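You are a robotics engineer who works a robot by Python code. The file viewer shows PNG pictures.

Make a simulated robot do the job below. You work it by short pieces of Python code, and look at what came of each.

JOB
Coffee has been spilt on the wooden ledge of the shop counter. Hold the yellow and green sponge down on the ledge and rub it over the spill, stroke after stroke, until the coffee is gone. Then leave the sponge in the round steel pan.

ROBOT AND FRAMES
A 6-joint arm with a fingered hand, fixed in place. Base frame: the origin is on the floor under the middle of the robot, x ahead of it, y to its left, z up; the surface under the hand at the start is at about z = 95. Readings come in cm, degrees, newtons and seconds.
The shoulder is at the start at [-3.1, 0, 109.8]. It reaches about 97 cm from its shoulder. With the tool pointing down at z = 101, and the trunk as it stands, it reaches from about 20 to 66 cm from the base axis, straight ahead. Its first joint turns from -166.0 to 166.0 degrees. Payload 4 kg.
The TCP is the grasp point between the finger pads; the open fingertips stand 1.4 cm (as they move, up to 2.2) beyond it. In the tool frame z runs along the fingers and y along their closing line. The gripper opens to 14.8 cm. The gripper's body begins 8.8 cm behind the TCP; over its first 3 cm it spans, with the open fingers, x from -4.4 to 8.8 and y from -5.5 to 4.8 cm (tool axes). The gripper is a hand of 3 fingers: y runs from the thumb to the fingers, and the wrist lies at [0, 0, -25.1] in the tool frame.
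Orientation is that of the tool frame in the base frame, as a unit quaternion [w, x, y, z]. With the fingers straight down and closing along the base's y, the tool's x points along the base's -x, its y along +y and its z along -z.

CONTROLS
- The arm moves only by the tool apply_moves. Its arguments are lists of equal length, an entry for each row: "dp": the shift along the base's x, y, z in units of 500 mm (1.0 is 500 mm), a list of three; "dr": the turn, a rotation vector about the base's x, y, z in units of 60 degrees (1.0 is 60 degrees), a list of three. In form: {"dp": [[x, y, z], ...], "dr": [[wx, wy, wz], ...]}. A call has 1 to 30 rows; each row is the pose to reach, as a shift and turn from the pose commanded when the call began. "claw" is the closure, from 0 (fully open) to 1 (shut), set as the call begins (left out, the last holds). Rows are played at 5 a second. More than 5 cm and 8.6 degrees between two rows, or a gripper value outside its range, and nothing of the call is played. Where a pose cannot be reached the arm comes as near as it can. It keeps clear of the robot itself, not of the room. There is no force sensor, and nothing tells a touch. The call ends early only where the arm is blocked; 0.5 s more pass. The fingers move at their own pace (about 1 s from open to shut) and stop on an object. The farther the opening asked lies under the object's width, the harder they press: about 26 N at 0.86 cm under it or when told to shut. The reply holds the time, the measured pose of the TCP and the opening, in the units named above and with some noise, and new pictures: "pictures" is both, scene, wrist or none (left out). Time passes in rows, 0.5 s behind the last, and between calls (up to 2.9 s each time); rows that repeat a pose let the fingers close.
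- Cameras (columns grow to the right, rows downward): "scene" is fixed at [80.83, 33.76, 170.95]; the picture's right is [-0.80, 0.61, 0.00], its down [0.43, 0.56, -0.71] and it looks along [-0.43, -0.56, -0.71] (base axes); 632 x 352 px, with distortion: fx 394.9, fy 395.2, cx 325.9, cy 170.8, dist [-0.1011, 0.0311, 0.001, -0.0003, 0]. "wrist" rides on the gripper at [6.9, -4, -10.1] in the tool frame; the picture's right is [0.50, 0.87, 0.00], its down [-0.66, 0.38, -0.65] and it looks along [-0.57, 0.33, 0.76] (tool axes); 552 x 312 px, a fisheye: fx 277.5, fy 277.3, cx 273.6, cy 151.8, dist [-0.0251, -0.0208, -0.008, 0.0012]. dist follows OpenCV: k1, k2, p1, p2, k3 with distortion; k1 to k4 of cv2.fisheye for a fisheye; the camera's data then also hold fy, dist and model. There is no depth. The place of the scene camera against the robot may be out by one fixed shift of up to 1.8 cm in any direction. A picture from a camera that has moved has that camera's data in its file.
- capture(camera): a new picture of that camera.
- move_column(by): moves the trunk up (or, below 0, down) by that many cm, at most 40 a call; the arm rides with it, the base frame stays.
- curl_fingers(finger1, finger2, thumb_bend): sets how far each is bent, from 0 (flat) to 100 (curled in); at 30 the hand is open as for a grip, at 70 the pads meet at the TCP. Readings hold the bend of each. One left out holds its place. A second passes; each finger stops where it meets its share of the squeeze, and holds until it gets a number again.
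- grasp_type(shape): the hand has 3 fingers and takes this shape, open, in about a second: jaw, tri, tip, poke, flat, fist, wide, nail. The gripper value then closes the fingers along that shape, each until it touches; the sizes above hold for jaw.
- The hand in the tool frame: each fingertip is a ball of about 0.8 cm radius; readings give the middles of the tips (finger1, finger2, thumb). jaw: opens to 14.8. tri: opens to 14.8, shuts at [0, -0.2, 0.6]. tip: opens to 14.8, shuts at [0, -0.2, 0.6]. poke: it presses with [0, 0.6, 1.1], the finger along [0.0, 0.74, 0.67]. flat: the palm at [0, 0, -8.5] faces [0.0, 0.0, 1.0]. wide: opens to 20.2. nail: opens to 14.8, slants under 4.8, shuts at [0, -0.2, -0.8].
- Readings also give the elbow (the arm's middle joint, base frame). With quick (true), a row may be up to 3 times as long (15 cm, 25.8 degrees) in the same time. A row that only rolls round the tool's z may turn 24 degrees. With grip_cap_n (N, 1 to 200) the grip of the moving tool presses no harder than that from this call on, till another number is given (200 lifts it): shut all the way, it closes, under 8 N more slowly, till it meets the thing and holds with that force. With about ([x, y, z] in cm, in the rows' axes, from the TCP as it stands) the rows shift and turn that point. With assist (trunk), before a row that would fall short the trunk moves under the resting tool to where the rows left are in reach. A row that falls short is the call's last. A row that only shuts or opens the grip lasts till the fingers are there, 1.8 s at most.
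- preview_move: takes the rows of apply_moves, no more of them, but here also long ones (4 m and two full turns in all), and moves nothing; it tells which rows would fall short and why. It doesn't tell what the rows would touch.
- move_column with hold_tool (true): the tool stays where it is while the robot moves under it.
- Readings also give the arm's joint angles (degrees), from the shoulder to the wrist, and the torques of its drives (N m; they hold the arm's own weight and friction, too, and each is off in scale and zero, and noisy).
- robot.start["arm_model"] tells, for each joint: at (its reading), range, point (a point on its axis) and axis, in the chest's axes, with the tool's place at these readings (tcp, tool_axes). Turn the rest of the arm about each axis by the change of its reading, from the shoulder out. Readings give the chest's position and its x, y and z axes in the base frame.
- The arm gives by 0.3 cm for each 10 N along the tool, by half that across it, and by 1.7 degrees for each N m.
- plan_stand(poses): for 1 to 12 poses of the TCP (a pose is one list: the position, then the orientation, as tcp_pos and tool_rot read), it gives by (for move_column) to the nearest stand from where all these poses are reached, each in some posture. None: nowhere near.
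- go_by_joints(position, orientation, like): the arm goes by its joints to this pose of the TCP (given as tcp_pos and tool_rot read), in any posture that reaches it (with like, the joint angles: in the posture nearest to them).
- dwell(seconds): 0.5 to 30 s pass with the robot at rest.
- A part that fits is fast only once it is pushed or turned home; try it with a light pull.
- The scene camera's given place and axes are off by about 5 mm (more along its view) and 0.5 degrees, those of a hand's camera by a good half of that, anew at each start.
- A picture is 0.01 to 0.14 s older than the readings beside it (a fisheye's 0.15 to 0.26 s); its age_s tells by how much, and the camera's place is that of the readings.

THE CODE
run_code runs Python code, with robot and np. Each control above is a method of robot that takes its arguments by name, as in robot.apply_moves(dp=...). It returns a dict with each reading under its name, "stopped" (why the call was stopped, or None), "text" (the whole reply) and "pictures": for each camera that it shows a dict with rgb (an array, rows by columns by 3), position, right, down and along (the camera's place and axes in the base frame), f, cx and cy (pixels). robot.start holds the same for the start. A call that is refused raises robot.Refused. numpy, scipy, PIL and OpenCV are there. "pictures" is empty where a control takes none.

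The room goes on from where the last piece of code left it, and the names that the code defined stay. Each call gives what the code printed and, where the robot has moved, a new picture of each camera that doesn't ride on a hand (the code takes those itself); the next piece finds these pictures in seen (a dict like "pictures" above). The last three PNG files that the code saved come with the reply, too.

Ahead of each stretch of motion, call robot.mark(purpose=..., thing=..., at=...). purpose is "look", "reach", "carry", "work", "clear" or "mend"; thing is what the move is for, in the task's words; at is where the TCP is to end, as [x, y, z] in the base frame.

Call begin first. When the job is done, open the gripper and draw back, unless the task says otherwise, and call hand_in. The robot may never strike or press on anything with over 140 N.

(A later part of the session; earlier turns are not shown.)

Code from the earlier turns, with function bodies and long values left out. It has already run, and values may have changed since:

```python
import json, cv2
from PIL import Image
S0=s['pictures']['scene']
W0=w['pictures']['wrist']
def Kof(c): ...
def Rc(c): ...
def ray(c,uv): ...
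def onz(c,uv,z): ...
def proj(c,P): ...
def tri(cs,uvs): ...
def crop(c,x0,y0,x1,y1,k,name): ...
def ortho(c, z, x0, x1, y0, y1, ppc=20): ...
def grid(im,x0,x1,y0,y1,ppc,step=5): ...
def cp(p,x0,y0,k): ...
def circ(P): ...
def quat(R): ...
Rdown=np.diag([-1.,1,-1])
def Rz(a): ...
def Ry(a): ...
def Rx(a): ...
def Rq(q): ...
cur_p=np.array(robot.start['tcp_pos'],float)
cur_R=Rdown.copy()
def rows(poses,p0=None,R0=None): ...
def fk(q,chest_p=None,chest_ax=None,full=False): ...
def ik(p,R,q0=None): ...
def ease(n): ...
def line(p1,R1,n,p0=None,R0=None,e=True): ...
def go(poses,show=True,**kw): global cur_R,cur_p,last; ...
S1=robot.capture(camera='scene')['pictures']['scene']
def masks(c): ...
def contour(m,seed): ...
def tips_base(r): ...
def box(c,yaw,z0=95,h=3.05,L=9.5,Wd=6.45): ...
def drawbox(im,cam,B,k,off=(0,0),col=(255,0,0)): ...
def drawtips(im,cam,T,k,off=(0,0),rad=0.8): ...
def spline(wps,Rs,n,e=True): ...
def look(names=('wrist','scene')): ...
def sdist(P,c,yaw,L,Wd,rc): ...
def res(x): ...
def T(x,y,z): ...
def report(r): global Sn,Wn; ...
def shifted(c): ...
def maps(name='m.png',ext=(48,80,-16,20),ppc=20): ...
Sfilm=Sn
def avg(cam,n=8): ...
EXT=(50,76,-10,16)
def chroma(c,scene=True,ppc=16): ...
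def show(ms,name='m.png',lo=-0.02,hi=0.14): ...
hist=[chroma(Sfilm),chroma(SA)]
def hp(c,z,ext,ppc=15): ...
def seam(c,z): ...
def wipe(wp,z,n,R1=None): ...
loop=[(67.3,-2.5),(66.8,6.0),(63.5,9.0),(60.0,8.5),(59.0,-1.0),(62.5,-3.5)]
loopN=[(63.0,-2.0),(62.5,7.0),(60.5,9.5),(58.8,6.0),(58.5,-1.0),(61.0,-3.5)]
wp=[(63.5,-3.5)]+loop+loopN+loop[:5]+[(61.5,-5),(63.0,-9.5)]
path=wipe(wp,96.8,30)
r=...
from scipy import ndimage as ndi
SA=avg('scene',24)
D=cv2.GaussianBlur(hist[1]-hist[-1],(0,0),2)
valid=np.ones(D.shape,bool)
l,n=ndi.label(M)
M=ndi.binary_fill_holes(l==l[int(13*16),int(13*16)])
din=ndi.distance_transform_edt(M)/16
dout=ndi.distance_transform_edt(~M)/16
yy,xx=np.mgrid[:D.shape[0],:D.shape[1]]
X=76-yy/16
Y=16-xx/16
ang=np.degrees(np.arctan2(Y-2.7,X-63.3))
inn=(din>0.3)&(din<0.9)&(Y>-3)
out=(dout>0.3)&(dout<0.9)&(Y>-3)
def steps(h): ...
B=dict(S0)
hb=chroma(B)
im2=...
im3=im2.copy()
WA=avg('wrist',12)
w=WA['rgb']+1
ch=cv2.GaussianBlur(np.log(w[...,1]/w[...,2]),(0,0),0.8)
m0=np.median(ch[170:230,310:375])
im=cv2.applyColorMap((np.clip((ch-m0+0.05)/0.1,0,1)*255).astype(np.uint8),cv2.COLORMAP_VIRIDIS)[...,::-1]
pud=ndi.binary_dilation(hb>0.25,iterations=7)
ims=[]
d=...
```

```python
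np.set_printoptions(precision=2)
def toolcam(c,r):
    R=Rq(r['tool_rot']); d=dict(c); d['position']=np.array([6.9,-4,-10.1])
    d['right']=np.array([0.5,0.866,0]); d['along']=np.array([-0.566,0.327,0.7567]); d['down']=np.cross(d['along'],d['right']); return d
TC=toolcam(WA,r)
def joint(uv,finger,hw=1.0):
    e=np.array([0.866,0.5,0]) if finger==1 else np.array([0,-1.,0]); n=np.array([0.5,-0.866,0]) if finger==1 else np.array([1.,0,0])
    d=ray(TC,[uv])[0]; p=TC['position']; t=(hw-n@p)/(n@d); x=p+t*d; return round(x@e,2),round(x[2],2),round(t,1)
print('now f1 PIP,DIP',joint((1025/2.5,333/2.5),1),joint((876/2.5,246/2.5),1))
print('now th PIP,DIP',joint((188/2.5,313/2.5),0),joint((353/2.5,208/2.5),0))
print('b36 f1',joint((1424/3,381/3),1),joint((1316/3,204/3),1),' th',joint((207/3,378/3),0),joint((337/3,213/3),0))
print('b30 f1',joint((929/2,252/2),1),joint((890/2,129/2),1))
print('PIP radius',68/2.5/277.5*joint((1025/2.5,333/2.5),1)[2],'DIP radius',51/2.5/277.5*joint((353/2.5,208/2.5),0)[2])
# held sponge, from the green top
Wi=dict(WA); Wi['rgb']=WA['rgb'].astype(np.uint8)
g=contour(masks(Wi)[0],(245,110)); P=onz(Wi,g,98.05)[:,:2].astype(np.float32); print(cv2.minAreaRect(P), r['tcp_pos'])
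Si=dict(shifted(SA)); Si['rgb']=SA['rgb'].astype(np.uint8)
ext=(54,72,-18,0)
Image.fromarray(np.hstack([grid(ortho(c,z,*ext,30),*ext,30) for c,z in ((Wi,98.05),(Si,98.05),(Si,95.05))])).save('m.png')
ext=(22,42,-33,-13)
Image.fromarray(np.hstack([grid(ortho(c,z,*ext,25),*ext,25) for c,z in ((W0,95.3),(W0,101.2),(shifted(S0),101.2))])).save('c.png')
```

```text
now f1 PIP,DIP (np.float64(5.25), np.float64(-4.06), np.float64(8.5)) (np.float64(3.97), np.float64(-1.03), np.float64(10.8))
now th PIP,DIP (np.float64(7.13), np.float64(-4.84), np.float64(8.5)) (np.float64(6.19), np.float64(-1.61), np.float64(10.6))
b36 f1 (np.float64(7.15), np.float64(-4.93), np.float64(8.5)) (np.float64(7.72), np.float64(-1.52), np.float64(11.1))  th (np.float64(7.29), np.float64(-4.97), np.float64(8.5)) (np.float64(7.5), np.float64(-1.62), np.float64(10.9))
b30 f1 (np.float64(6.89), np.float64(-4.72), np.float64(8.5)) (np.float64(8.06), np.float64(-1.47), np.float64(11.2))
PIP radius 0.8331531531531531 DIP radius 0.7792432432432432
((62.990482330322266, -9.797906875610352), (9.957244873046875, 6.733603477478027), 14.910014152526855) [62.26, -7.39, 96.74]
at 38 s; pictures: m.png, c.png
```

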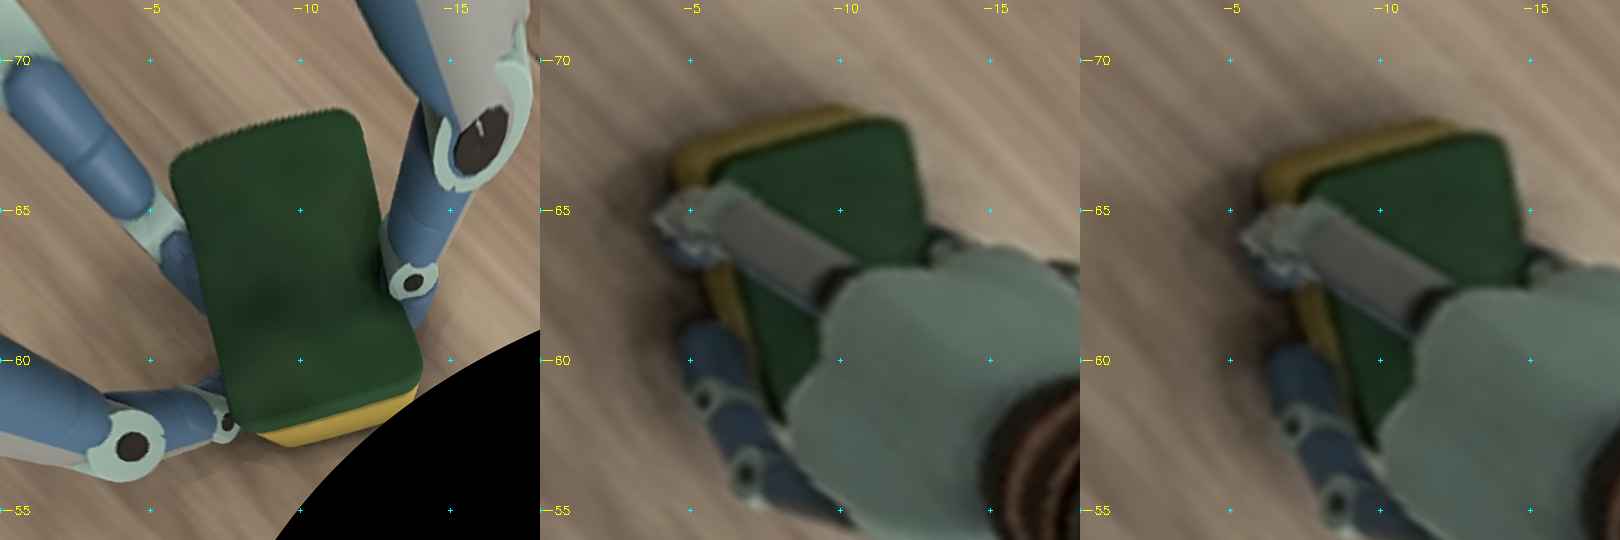

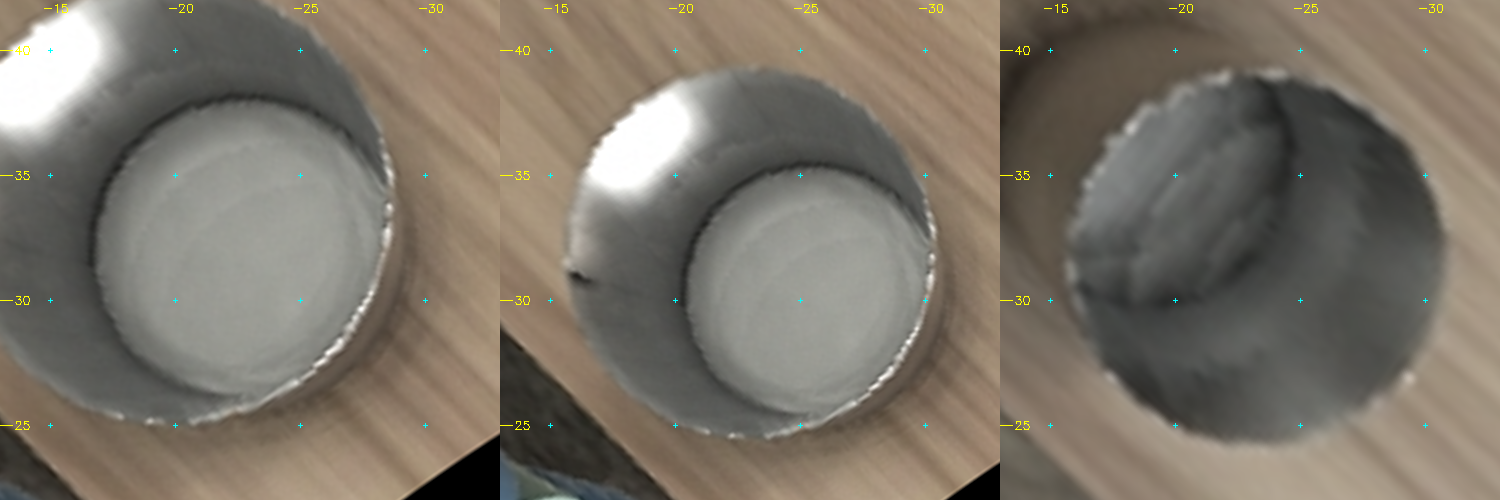

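```python
PAN=np.array([32.0,-22.8]); ZB=95.35; ZR=101.0
def finger_pts(e,chain):
    e=np.array(e,float); n=np.cross([0,0,1.],e); out=[]
    for (a,b) in zip(chain[:-1],chain[1:]):
        for t in np.linspace(0,1,6):
            rr,z=np.array(a)*(1-t)+np.array(b)*t
            for s in (-0.35,0.35): out.append(e*rr+[0,0,z]+n*s)
    return np.array(out)
F62=[(3.8,-9.5),(5.25,-4.06),(3.97,-1.03),(2.35,0.5)]
T45=[(3.8,-9.5),(7.13,-4.84),(6.19,-1.61),(5.85,0.5)]
T37=[(3.8,-9.5),(7.29,-4.97),(7.5,-1.62),(7.2,0.5)]
def hand(th): return np.vstack([finger_pts((0.866,0.5,0),F62),finger_pts((-0.866,0.5,0),F62),finger_pts((0,-1,0),th)])
# sponge outline in the tool frame
out2=np.array([[sx*3.95+0.8*np.cos(a),sy*2.42+0.8*np.sin(a)] for sx in(-1,1) for sy in(-1,1) for a in np.linspace(0,2*np.pi,12,endpoint=False)])
SPb=np.vstack([np.c_[out2+[0.1,-2.45],np.full(len(out2),z)] for z in (-2.0,1.1)])   # level frame about the TCP
R0=Ry(-4.5)@Rdown; SP=SPb@R0
def wall(P):
    rr=np.linalg.norm(P[:,:2]-PAN,axis=1); a=np.array([5.95,ZB]); b=np.array([7.25,ZR]); q=np.c_[rr,P[:,2]]
    t=np.clip((q-a)@(b-a)/((b-a)@(b-a)),0,1); v=q-(a+t[:,None]*(b-a)); d=np.linalg.norm(v,axis=1)
    return np.where((v[:,0]>0)&(P[:,2]<ZR),-d,d)
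def pose(lean,dy,gap,yaw=0):
    R=Rz(yaw)@Rx(lean)@R0; sp=SP@R.T; c=sp[:48].mean(0)
    p=np.r_[PAN+(Rz(yaw)@[0,dy,0])[:2]-c[:2],ZB+gap-sp[:,2].min()]; return p,R
for lean in (0,5,10,15,20):
  for gap in (0,0.5):
    best=None
    for dy in np.arange(-1,1.01,0.1):
        p,R=pose(lean,dy,gap); h=hand(T45)@R.T+p; ho=hand(T37)@R.T+p
        cl=(wall(h[:72]).min()-0.9,wall(ho[72:]).min()-0.9,wall(SP@R.T+p).min(),ho[:,2].min()-0.9-ZB)
        if best is None or min(cl[:3])>min(best[1][:3]): best=(round(dy,1),np.array(cl),p)
    print(lean,gap,best)
```

```text
0 0 (np.float64(-0.8), array([-0.27, -0.19,  0.06,  0.43]), array([ 31.9 , -21.15,  97.35]))
0 0.5 (np.float64(-0.8), array([-0.06, -0.08,  0.17,  0.93]), array([ 31.9 , -21.15,  97.85]))
5 0 (np.float64(-0.4), array([0.08, 0.04, 0.31, 0.44]), array([ 31.9 , -20.93,  97.84]))
5 0.5 (np.float64(-0.3), array([0.23, 0.25, 0.47, 0.94]), array([ 31.9 , -20.83,  98.34]))
10 0 (np.float64(0.1), array([0.3 , 0.23, 0.59, 0.29]), array([ 31.9 , -20.63,  98.3 ]))
10 0.5 (np.float64(0.2), array([0.4 , 0.44, 0.75, 0.79]), array([ 31.9 , -20.53,  98.8 ]))
15 0 (np.float64(0.6), array([0.45, 0.46, 0.58, 0.13]), array([ 31.9 , -20.35,  98.75]))
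15 0.5 (np.float64(0.6), array([0.58, 0.58, 0.7 , 0.63]), array([ 31.9 , -20.35,  99.25]))
20 0 (np.float64(1.0), array([ 0.57,  0.41,  0.51, -0.04]), array([ 31.9 , -20.18,  99.17]))
20 0.5 (np.float64(1.0), array([0.68, 0.57, 0.62, 0.46]), array([ 31.9 , -20.18,  99.67]))
at 38 s; pictures: none, as the robot has not moved
```

```python
pp,RP=pose(11,0.2,0.2,yaw=11.9); print(pp)
hov=np.r_[pp[:2],105.5]
path=spline([cur_p+[-0.8,-0.3,3.0],[50,-12.7,106.0],[37,-18.3,106.5],hov],[cur_R,Rz(11.9)@Rx(4)@R0,RP,RP],16)
print(robot.preview_move(**rows(path))['text'])
print([round(float(wall(SP@R.T+p).__abs__().min()),1) for p,R in path])
robot.mark(purpose='carry',thing='sponge to the round steel pan',at=pp.tolist())
r=go(path); report(r)
def circle(c,rad,z): a=np.linspace(0,2*np.pi,90); return np.c_[c[0]+rad*np.cos(a),c[1]+rad*np.sin(a),np.full(90,z)]
def over(r):
    im=np.array(Image.fromarray(Wn['rgb']).resize((1656,936),Image.LANCZOS))
    for rad,z in ((7.35,ZR),(6.0,ZB)):
        for q in (proj(Wn,circle(PAN,rad,z))+0.5)*3-0.5: cv2.circle(im,tuple(int(v) for v in q),2,(255,0,0),-1)
    for q in (proj(Wn,SP@Rq(r['tool_rot']).T+r['tcp_pos'])+0.5)*3-0.5: cv2.circle(im,tuple(int(v) for v in q),2,(255,255,0),-1)
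    Image.fromarray(im).save('w.png')
over(r); crop(Sn,190,60,410,352,5,'c.png')
```

```text
[ 31.44 -20.65  98.6 ]
every row is in reach
fingertips at the last pose, as now bent (base frame): [[29.5, -19.8, 105.0], [33.1, -19.1, 105.3], [32.7, -26.1, 103.8]]
[21.1, 20.5, 19.5, 17.8, 15.4, 12.5, 9.7, 7.0, 4.4, 2.8, 2.7, 3.8, 2.7, 2.1, 2.0, 2.5]
time: 42.1
tcp_pos: [31.47, -20.62, 105.3]
tool_rot: [0.031, -0.097, 0.99, 0.098]
width: 5.67
shape: fingers
bend: [62.0, 62.0, 44.0]
fingertips: [[1.97, 1.2, 0.6], [-1.85, 1.32, 0.61], [0.03, -5.85, 0.61]]
joint angles: [40.5, 4.8, 0.0, 111.8, 18.0, 63.7, -150.8]
joint torques: [0.45, -12.44, -0.4, -6.43, 0.07, 0.09, 0.03]
elbow: [7.73, -4.62, 145.41]
joints allow a turn about the tool's z of: [320.0, -20.0]
trunk travel left (down, up): [-25.0, 6.7]
chest position: [-6.09, -0.04, 110.33]
chest axes: [[0.9881, 0.0, -0.1541], [0.0, 1.0, 0.0], [0.1541, 0.0, 0.9881]]
cmd [ 31.44 -20.65 105.5 ] err [ 0.03  0.03 -0.2 ] rot err [-0.12 -0.22 -0.3 ]
[[ 29.33 -19.71 104.78]
 [ 33.05 -18.88 105.1 ]
 [ 32.63 -26.13 103.6 ]]
at 42 s; pictures: scene, w.png, c.png
```

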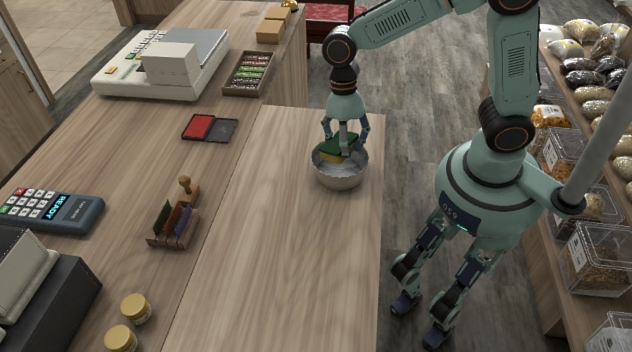

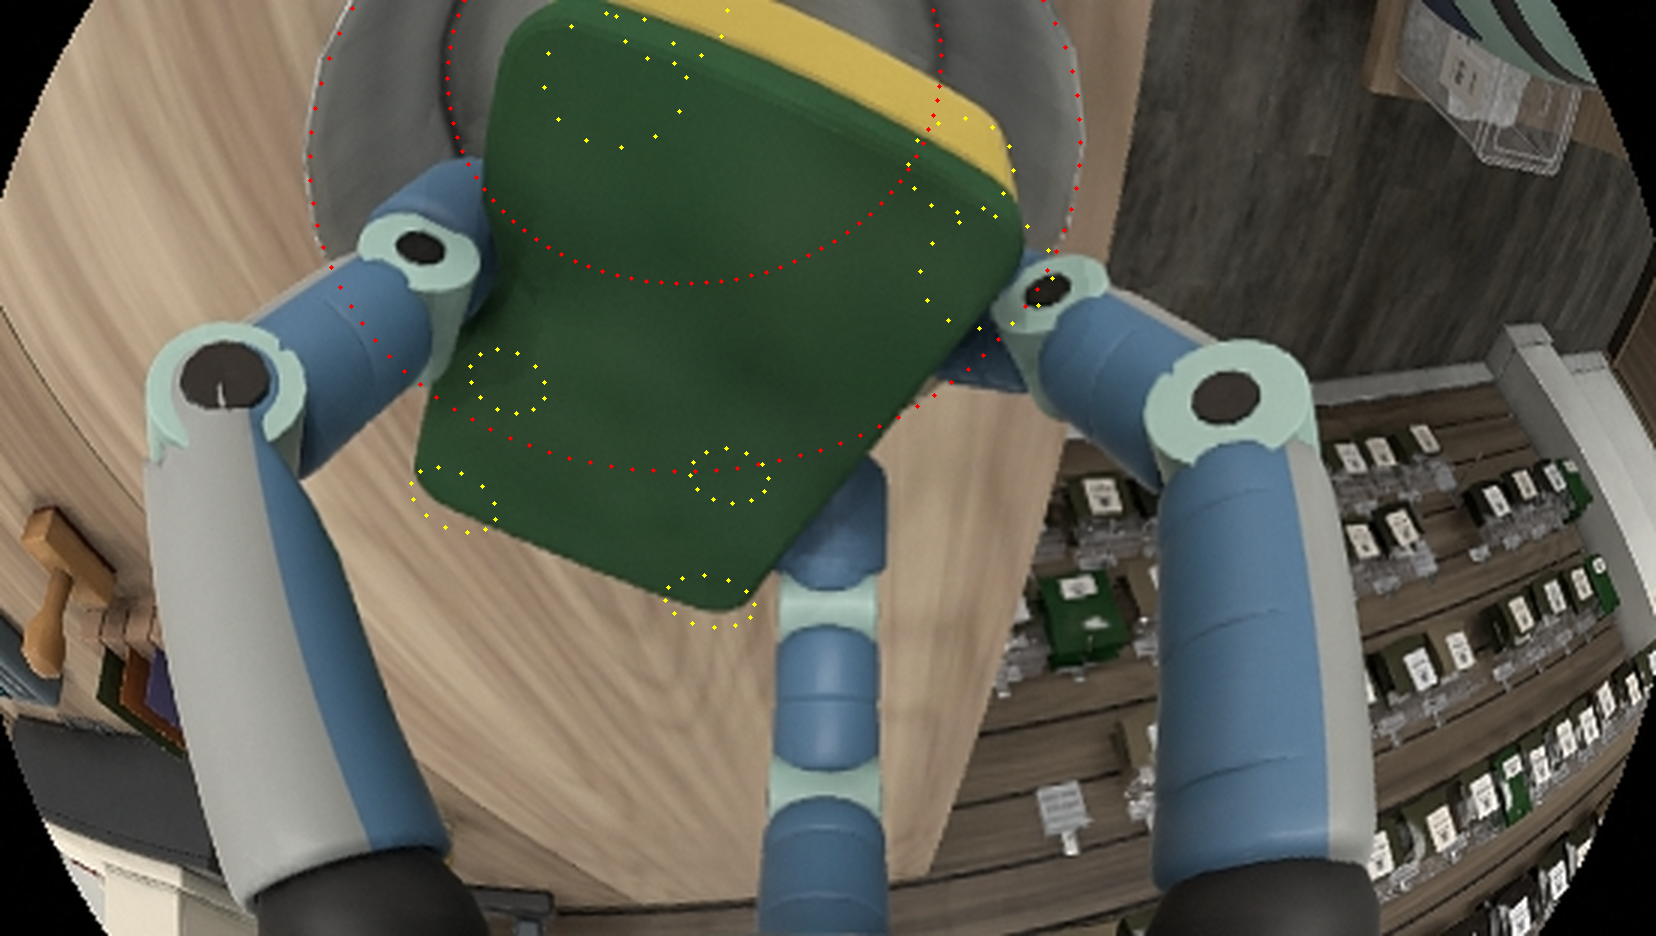

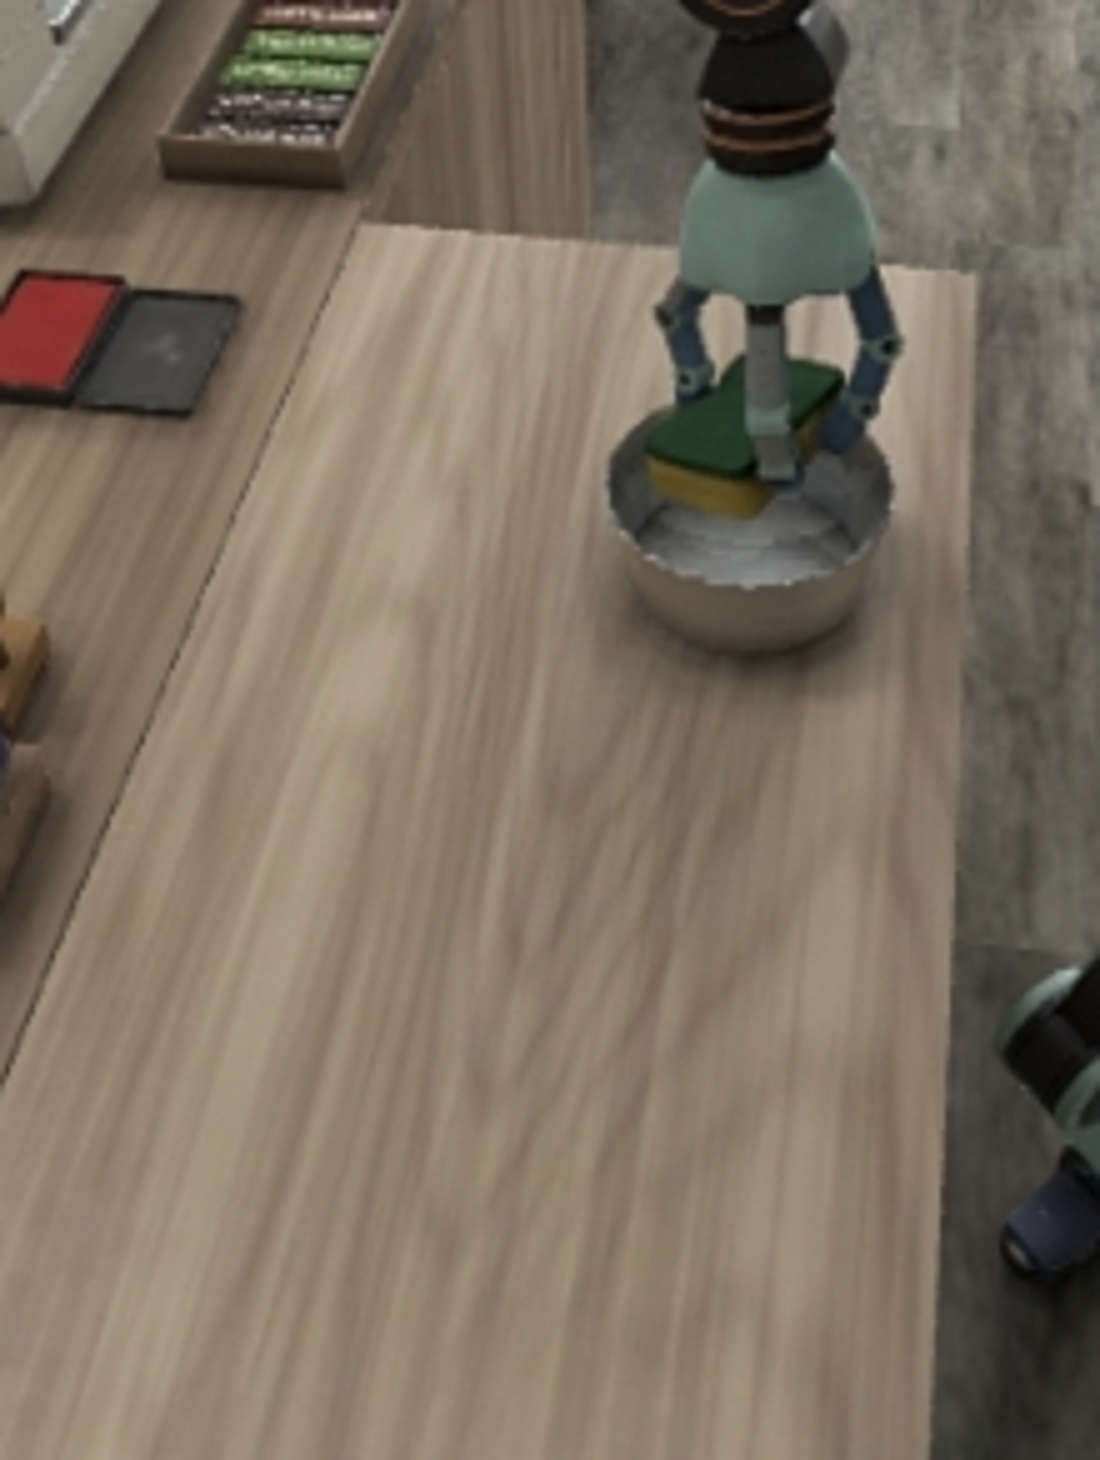

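```python
SB=avg('scene',24); h=chroma(SB); np.set_printoptions(precision=3); s=steps(h); print(s,s.mean())
d=hist[-1]-h; print('change inside - outside', d[inn].mean()-d[out].mean())
ext=(46,78,-20,18)
c=shifted(SB); o=ortho(c,95.1,*ext,22); 
a=np.clip((o-[150,132,115])*3+140,0,255).astype(np.uint8)
ch=np.log((cv2.GaussianBlur(o,(0,0),3)[...,1]+1)/(cv2.GaussianBlur(o,(0,0),3)[...,2]+1)); m0=np.median(ch[300:500,300:500])
b=cv2.applyColorMap((np.clip((np.nan_to_num(ch)-m0+0.03)/0.1,0,1)*255).astype(np.uint8),cv2.COLORMAP_VIRIDIS)[...,::-1].copy()
Image.fromarray(np.hstack([grid(a,*ext,22),grid(b,*ext,22)])).save('m.png')
```

```text
[ 0.005  0.011 -0.002  0.009  0.003  0.012  0.007  0.013] 0.007369645
change inside - outside 0.0011722089
code26:7: RuntimeWarning: invalid value encountered in log
  ch=np.log((cv2.GaussianBlur(o,(0,0),3)[...,1]+1)/(cv2.GaussianBlur(o,(0,0),3)[...,2]+1)); m0=np.median(ch[300:500,300:500])
at 42 s; pictures: m.png
```

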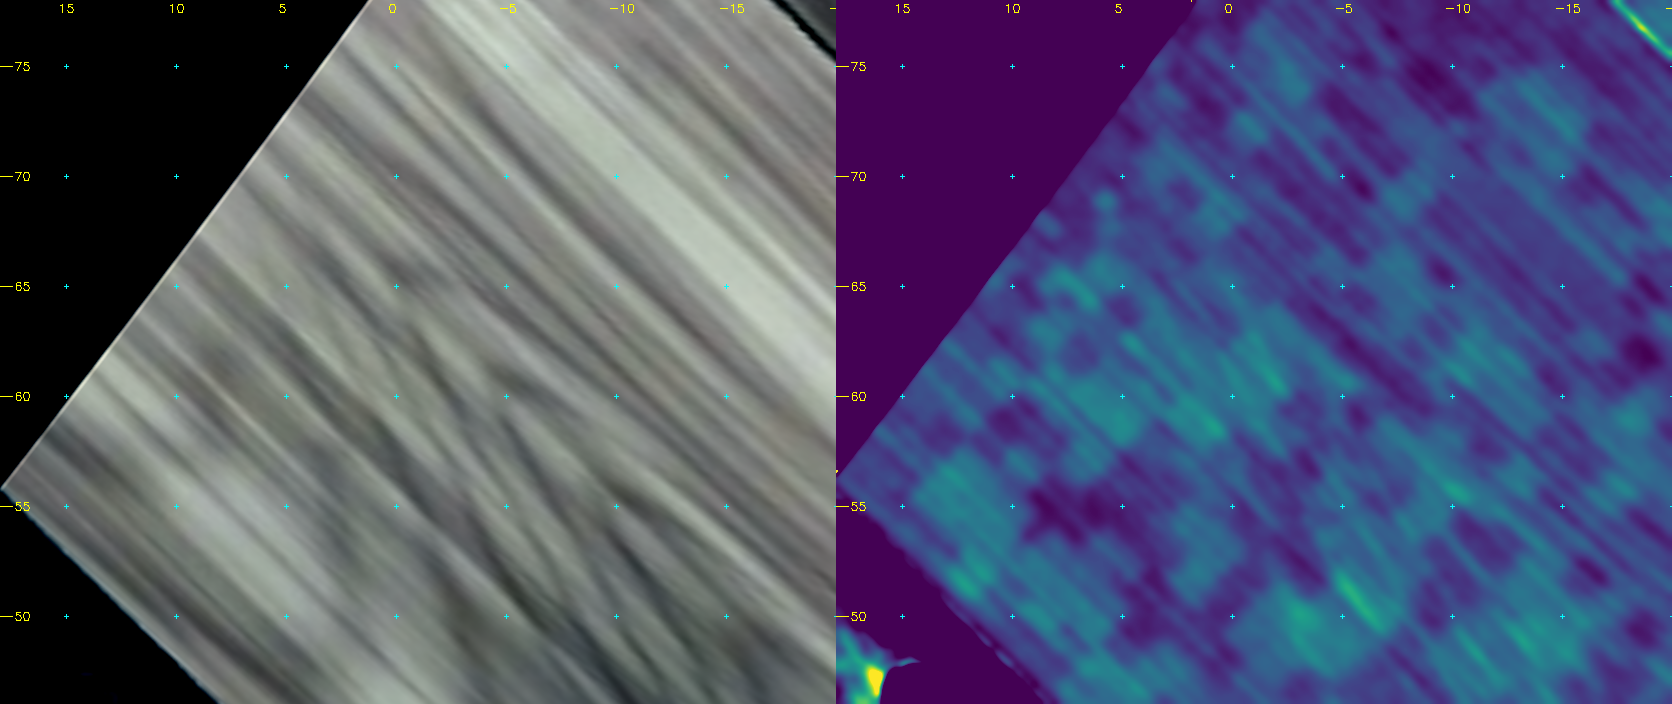

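```python
BIG=(36,84,-36,18); ppc=16
def logo(c):
    c=dict(shifted(c)); c['rgb']=c['rgb'].astype(np.float32); return np.log(np.clip(ortho(c,95.1,*BIG,ppc),0,None)+1)
LB=logo(SB); LF=logo(Sfilm); L0=logo(B)
oy,ox=(84-76)*ppc,(18-16)*ppc
okw=(LB.min(2)>4.3); YY,XX=np.mgrid[:LB.shape[0],:LB.shape[1]]; XB=84-YY/ppc; YB=18-XX/ppc
okw&=(XB-YB>40.5)&(XB-YB<92)&(np.hypot(XB-30,YB+25)>15)
for lo,hi in ((0.1,0.45),(0.3,0.9)):
    I=np.argwhere((din>lo)&(din<hi)&(Y>-3)); O=np.argwhere((dout>lo)&(dout<hi)&(Y>-3))
    def st(L,dy,dx): return L[I[:,0]+dy,I[:,1]+dx].mean(0)-L[O[:,0]+dy,O[:,1]+dx].mean(0)
    N=[]
    for dy in range(-60,480,12):
        for dx in range(-20,560,12):
            a,b=O[:,0]+dy,O[:,1]+dx
            if a.min()<0 or b.min()<0 or a.max()>=LB.shape[0] or b.max()>=LB.shape[1] or not okw[a,b].all() or np.hypot(dy-oy,dx-ox)<20: continue
            N.append(st(LB,dy,dx))
    N=np.array(N); sig=st(LF,oy,ox)-st(LB,oy,ox); C=np.cov(N.T); w=np.linalg.solve(C,sig); w/=w@sig
    print(len(N),'film signature',sig,'now',st(LB,oy,ox),'null sd of g-b',np.std(N[:,1]-N[:,2]).round(4),'rest as share of film',(w@st(LB,oy,ox)).round(3),'+-',np.std(N@w).round(3))
pudB=ndi.binary_dilation((L0[...,1]-L0[...,2])>0.25,iterations=9)
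Din=np.zeros(LB.shape[:2]); Din[oy:oy+M.shape[0],ox:ox+M.shape[1]]=din
for cx,cy in ((61,9.9),(56.4,0.0),(69.8,-1.6)):
    rr=np.hypot(XB-cx,YB-cy); a=(rr<0.8)&~pudB&(Din>0.15); b=(rr<2.4)&(rr>1.3)&~pudB&(Din==0)
    print((cx,cy),a.sum(),'film',(LF-L0)[a].mean(0)-(LF-L0)[b].mean(0),'now',(LB-L0)[a].mean(0)-(LB-L0)[b].mean(0))
```

```text
828 film signature [-0.069 -0.093 -0.137] now [-0.011 -0.013 -0.018] null sd of g-b 0.0013 rest as share of film 0.08 +- 0.021
751 film signature [-0.08  -0.11  -0.168] now [-0.011 -0.013 -0.02 ] null sd of g-b 0.0021 rest as share of film 0.095 +- 0.027
(61, 9.9) 452 film [-0.041 -0.077 -0.134] now [0.02  0.016 0.014]
(56.4, 0.0) 189 film [-0.025 -0.048 -0.124] now [-0.002  0.001 -0.009]
(69.8, -1.6) 144 film [-0.165 -0.194 -0.258] now [-0.079 -0.082 -0.086]
at 42 s; pictures: none, as the robot has not moved
```

```python
np.set_printoptions(precision=2)
pp2=pp+[0.05,0.05,0.1]
robot.mark(purpose='carry',thing='sponge into the round steel pan',at=pp2.tolist())
r=go(line(pp2,RP,7)); report(r); over(r); crop(Sn,290,90,390,200,9,'c.png')
```

```text
time: 43.9
tcp_pos: [31.61, -20.86, 98.61]
tool_rot: [0.029, -0.098, 0.99, 0.098]
width: 5.67
shape: fingers
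bend: [62.0, 62.0, 44.0]
fingertips: [[1.97, 1.2, 0.6], [-1.85, 1.32, 0.61], [0.03, -5.85, 0.61]]
joint angles: [39.6, 10.6, 0.0, 116.5, 19.9, 53.6, -153.8]
joint torques: [1.02, -13.85, -0.4, -5.69, 0.15, 0.04, 0.01]
elbow: [10.69, -6.85, 144.22]
joints allow a turn about the tool's z of: [320.0, -10.0]
trunk travel left (down, up): [-25.0, 6.7]
chest position: [-6.07, -0.05, 110.34]
chest axes: [[0.988, 0.0, -0.1543], [0.0, 1.0, 0.0001], [0.1543, -0.0001, 0.988]]
cmd [ 31.49 -20.6   98.7 ] err [ 0.12 -0.26 -0.09] rot err [-0.15 -0.   -0.16]
[[ 29.46 -19.96  98.1 ]
 [ 33.18 -19.12  98.4 ]
 [ 32.77 -26.37  96.91]]
at 44 s; pictures: scene, w.png, c.png
```

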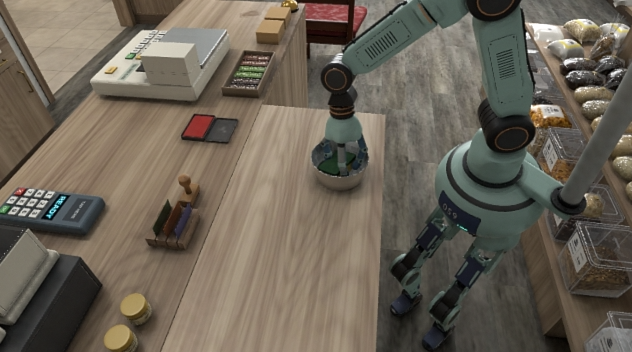

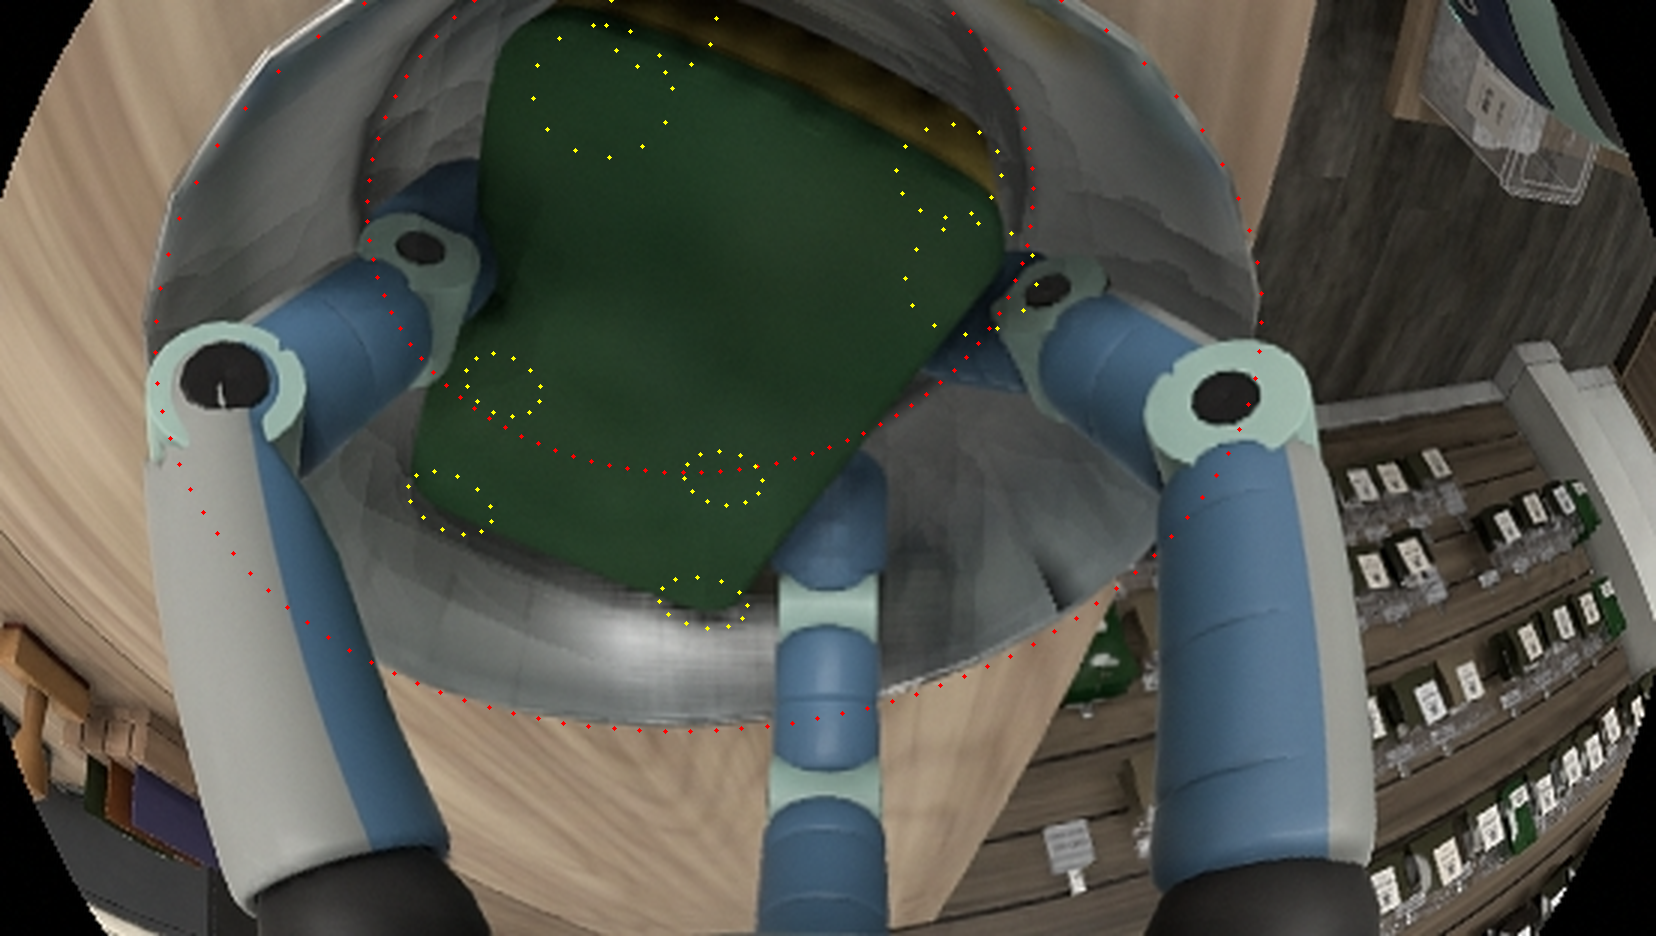

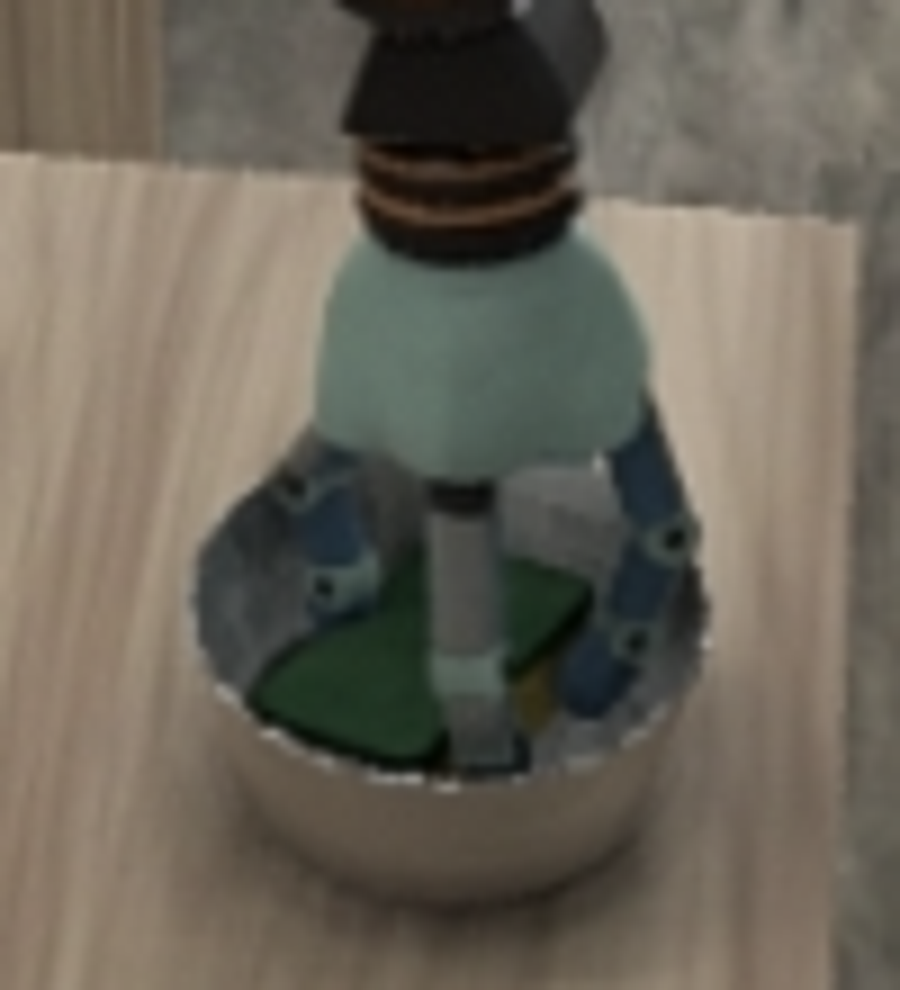

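```python
robot.mark(purpose='clear',thing='sponge in the round steel pan',at=[30.5,-21.5,115])
r=robot.curl_fingers(finger1=59,finger2=59,thumb_bend=36); print(r['text'])
report(r); crop(Sn,290,90,390,200,9,'c.png')
```

```text
time: 45.1
tcp_pos: [31.63, -20.87, 98.66]
tool_rot: [0.029, -0.098, 0.99, 0.097]
width: 7.63
shape: fingers
bend: [59.0, 59.0, 38.0]
fingertips: [[2.47, 1.55, 0.46], [-2.32, 1.37, 0.51], [-0.01, -7.3, 0.52]]
joint angles: [39.6, 10.5, 0.0, 116.4, 19.9, 53.6, -153.8]
joint torques: [0.91, -13.37, -0.33, -5.3, 0.0, 0.25, 0.03]
elbow: [10.22, -6.45, 144.11]
trunk travel left (down, up): [-25.0, 6.7]
chest position: [-6.08, -0.04, 110.34]
chest axes: [[0.988, 0.0, -0.1542], [0.0, 1.0, 0.0], [0.1542, 0.0, 0.988]]
[[ 28.92 -19.75  98.31]
 [ 33.65 -19.01  98.59]
 [ 33.12 -27.79  96.79]]
at 45 s; pictures: scene, w.png, c.png
```

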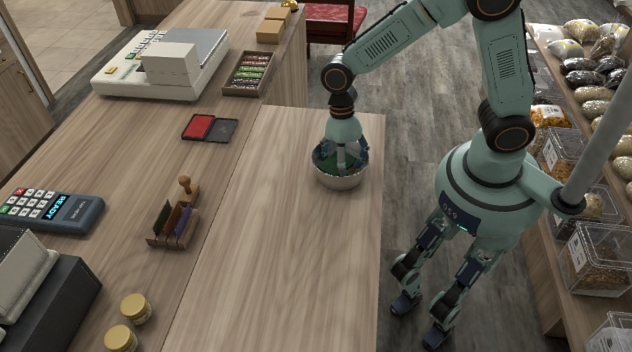

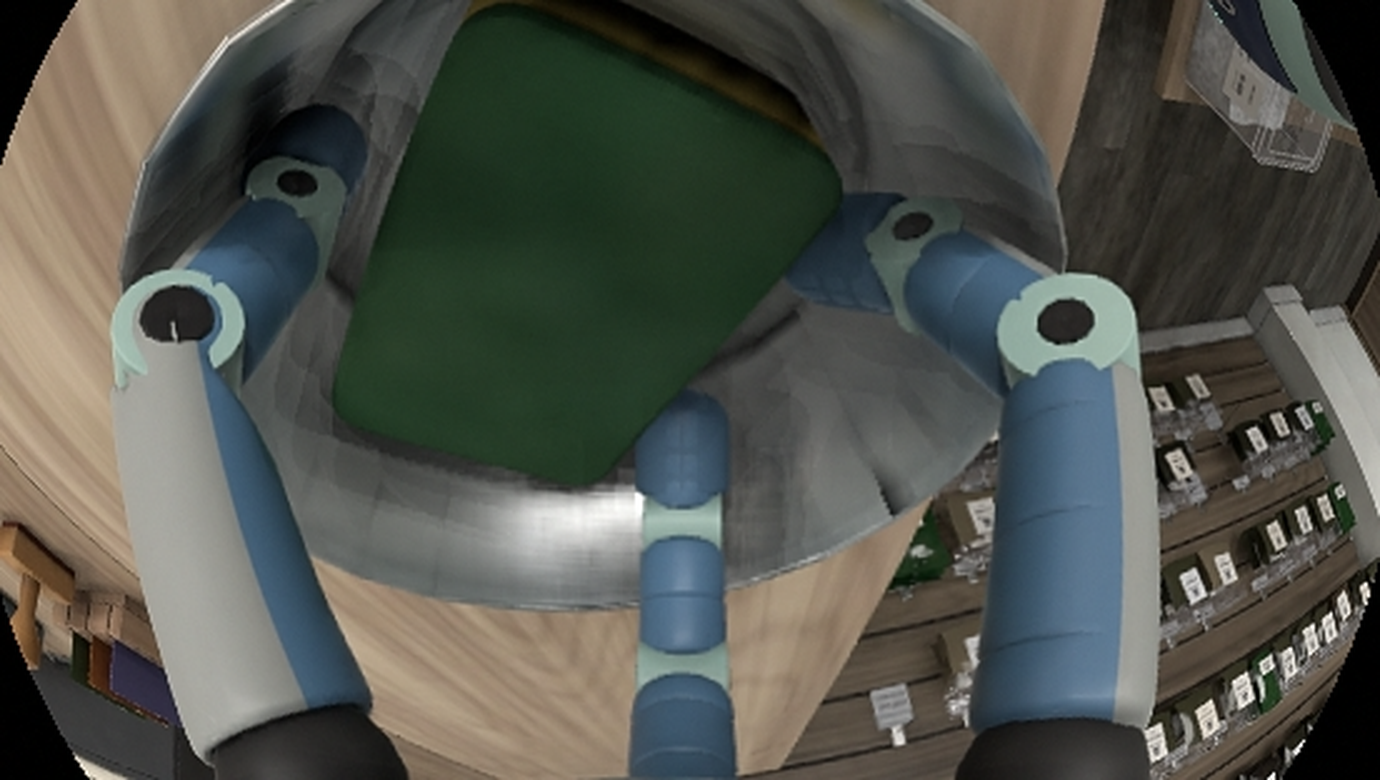

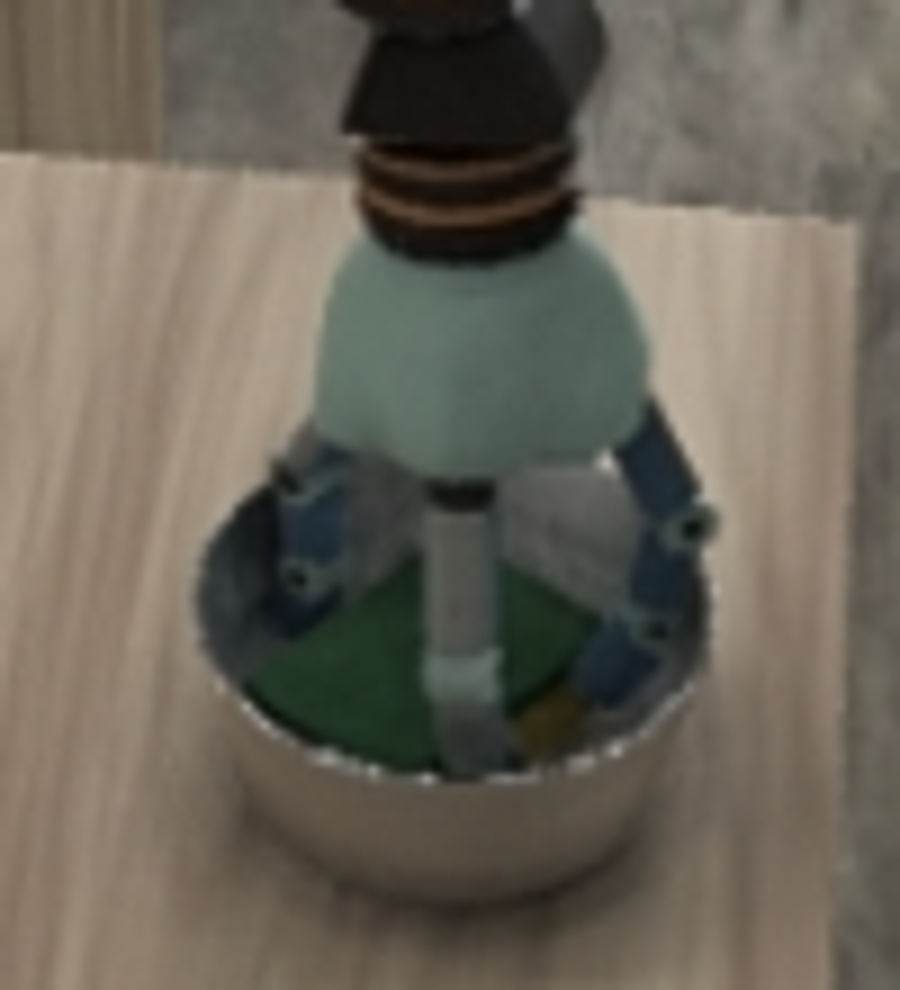

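```python
end=np.array([31.5,-21.0,117.0])
robot.mark(purpose='clear',thing='sponge in the round steel pan',at=end.tolist())
r=go(line(cur_p+[-0.05,0.25,7.5],RP,6),show=False)
if not r['stopped']: r=go(line(end,Rz(5)@Rdown,6),claw=0.0)
report(r); crop(Sn,190,60,410,352,5,'c.png')
```

```text
time: 48.5
tcp_pos: [31.4, -21.2, 117.06]
tool_rot: [-0.001, -0.044, 0.999, 0.002]
width: 14.64
shape: jaw
bend: [30.0, 30.0, 31.0]
fingertips: [[7.13, 4.13, 0.61], [-7.05, 4.07, 0.62], [0.03, -8.2, 0.66]]
joint angles: [36.0, -3.8, 0.0, 100.8, 5.5, 76.0, -132.0]
joint torques: [0.39, -10.4, -0.3, -7.19, 0.01, 0.07, 0.0]
elbow: [3.64, -0.73, 146.9]
joints allow a turn about the tool's z of: [300.0, -40.0]
trunk travel left (down, up): [-25.0, 6.7]
chest position: [-6.07, -0.05, 110.34]
chest axes: [[0.988, 0.0, -0.1543], [0.0, 1.0, 0.0001], [0.1543, -0.0001, 0.988]]
cmd [ 31.5 -21.  117. ] err [-0.1  -0.2   0.06] rot err [0.22 0.12 0.04]
[[ 23.93 -17.71 116.48]
 [ 38.06 -16.52 116.44]
 [ 32.09 -29.37 116.37]]
at 48 s; pictures: scene, w.png, c.png
```

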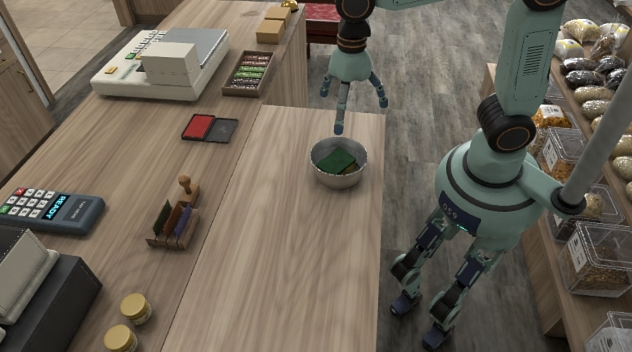

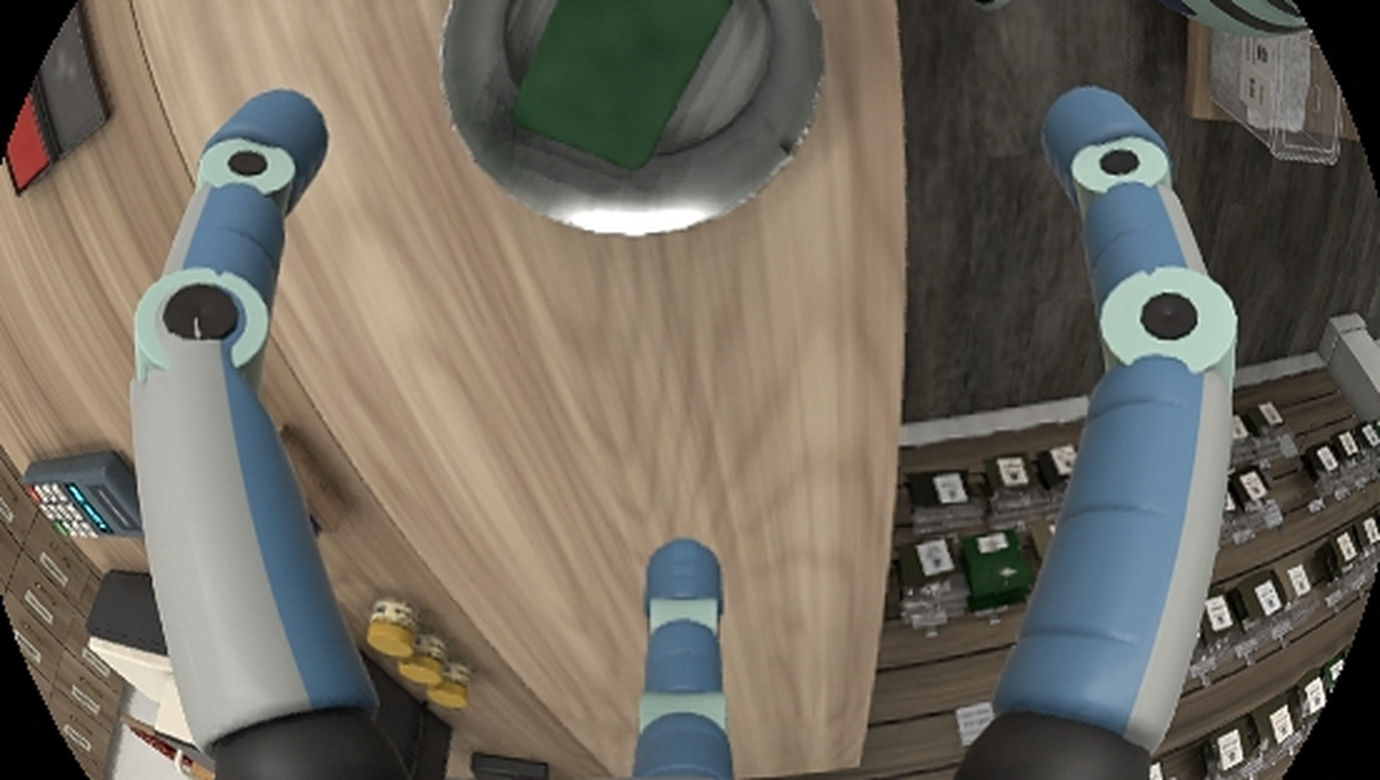

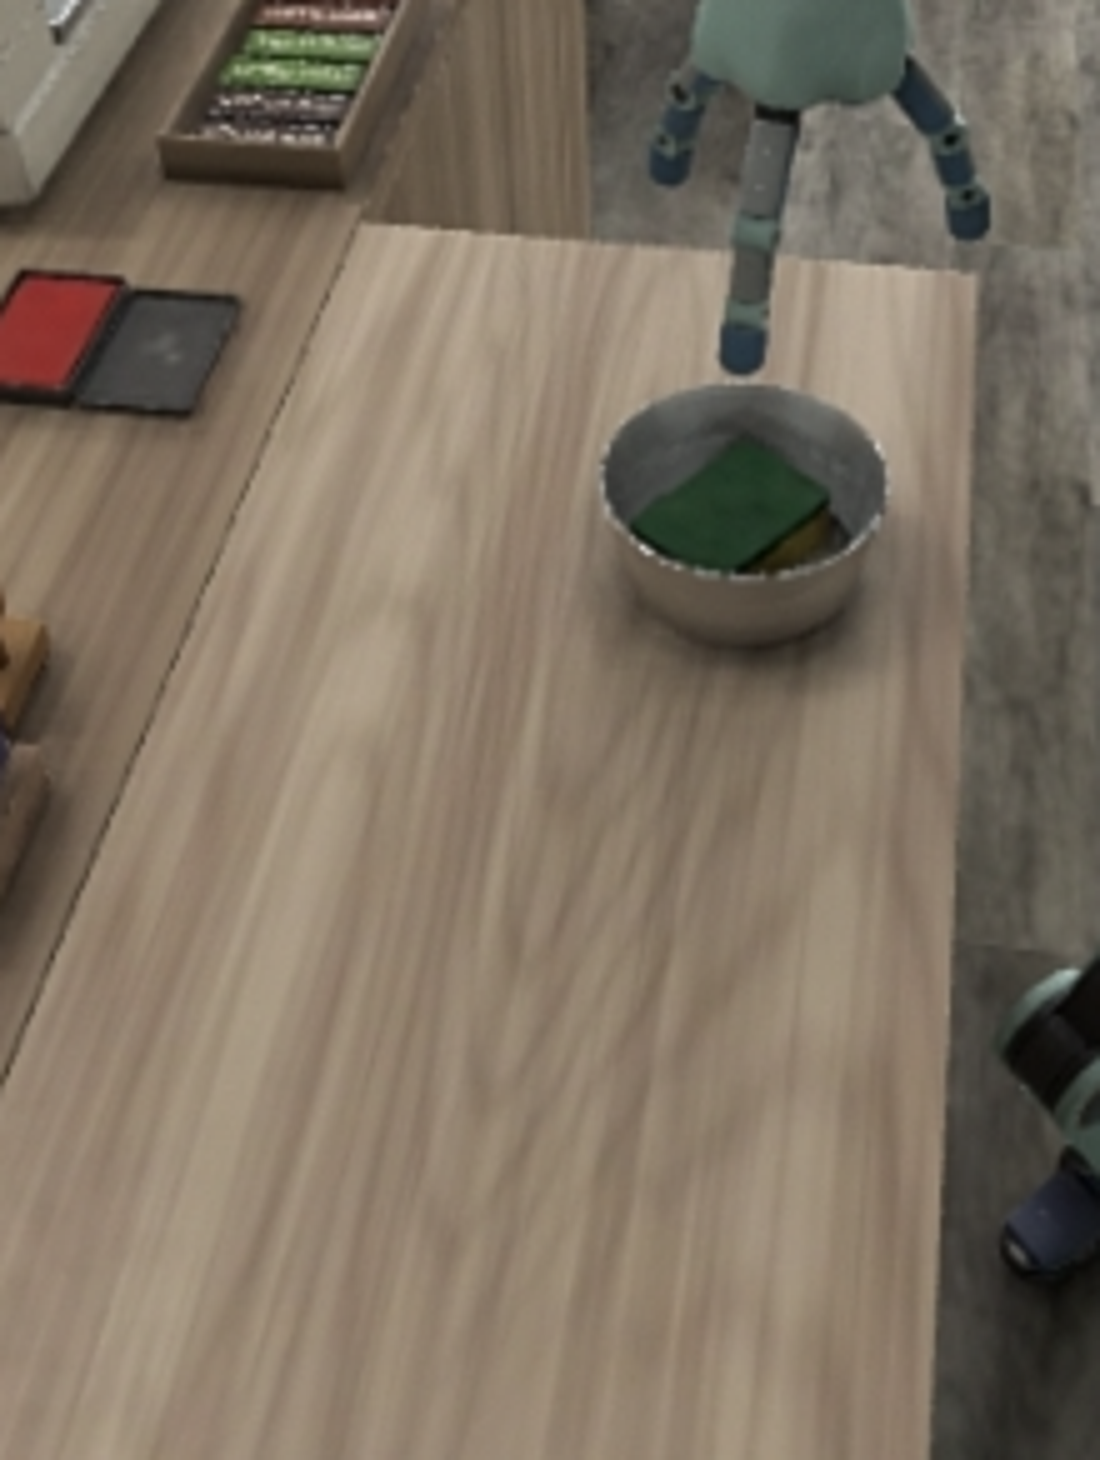

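```python
SE=avg('scene',6); WE=avg('wrist',6)
for c in (SE,WE): c['rgb']=c['rgb'].astype(np.uint8)
ext=(20,44,-35,-11)
def ring(c):
    im=grid(ortho(c,ZR,*ext,22),*ext,22); cv2.circle(im,(int((-11-PAN[1])*22),int((44-PAN[0])*22)),int(7.35*22),(255,0,0),1); return im
Image.fromarray(np.hstack([ring(shifted(S0)),ring(shifted(SE)),ring(WE)])).save('c.png')
ext=(36,90,-22,30)
Image.fromarray(np.hstack([grid(ortho(c,95.1,*ext,14),*ext,14) for c in (shifted(SE),WE)])).save('m.png')
```

```text
at 48 s; pictures: c.png, m.png
```

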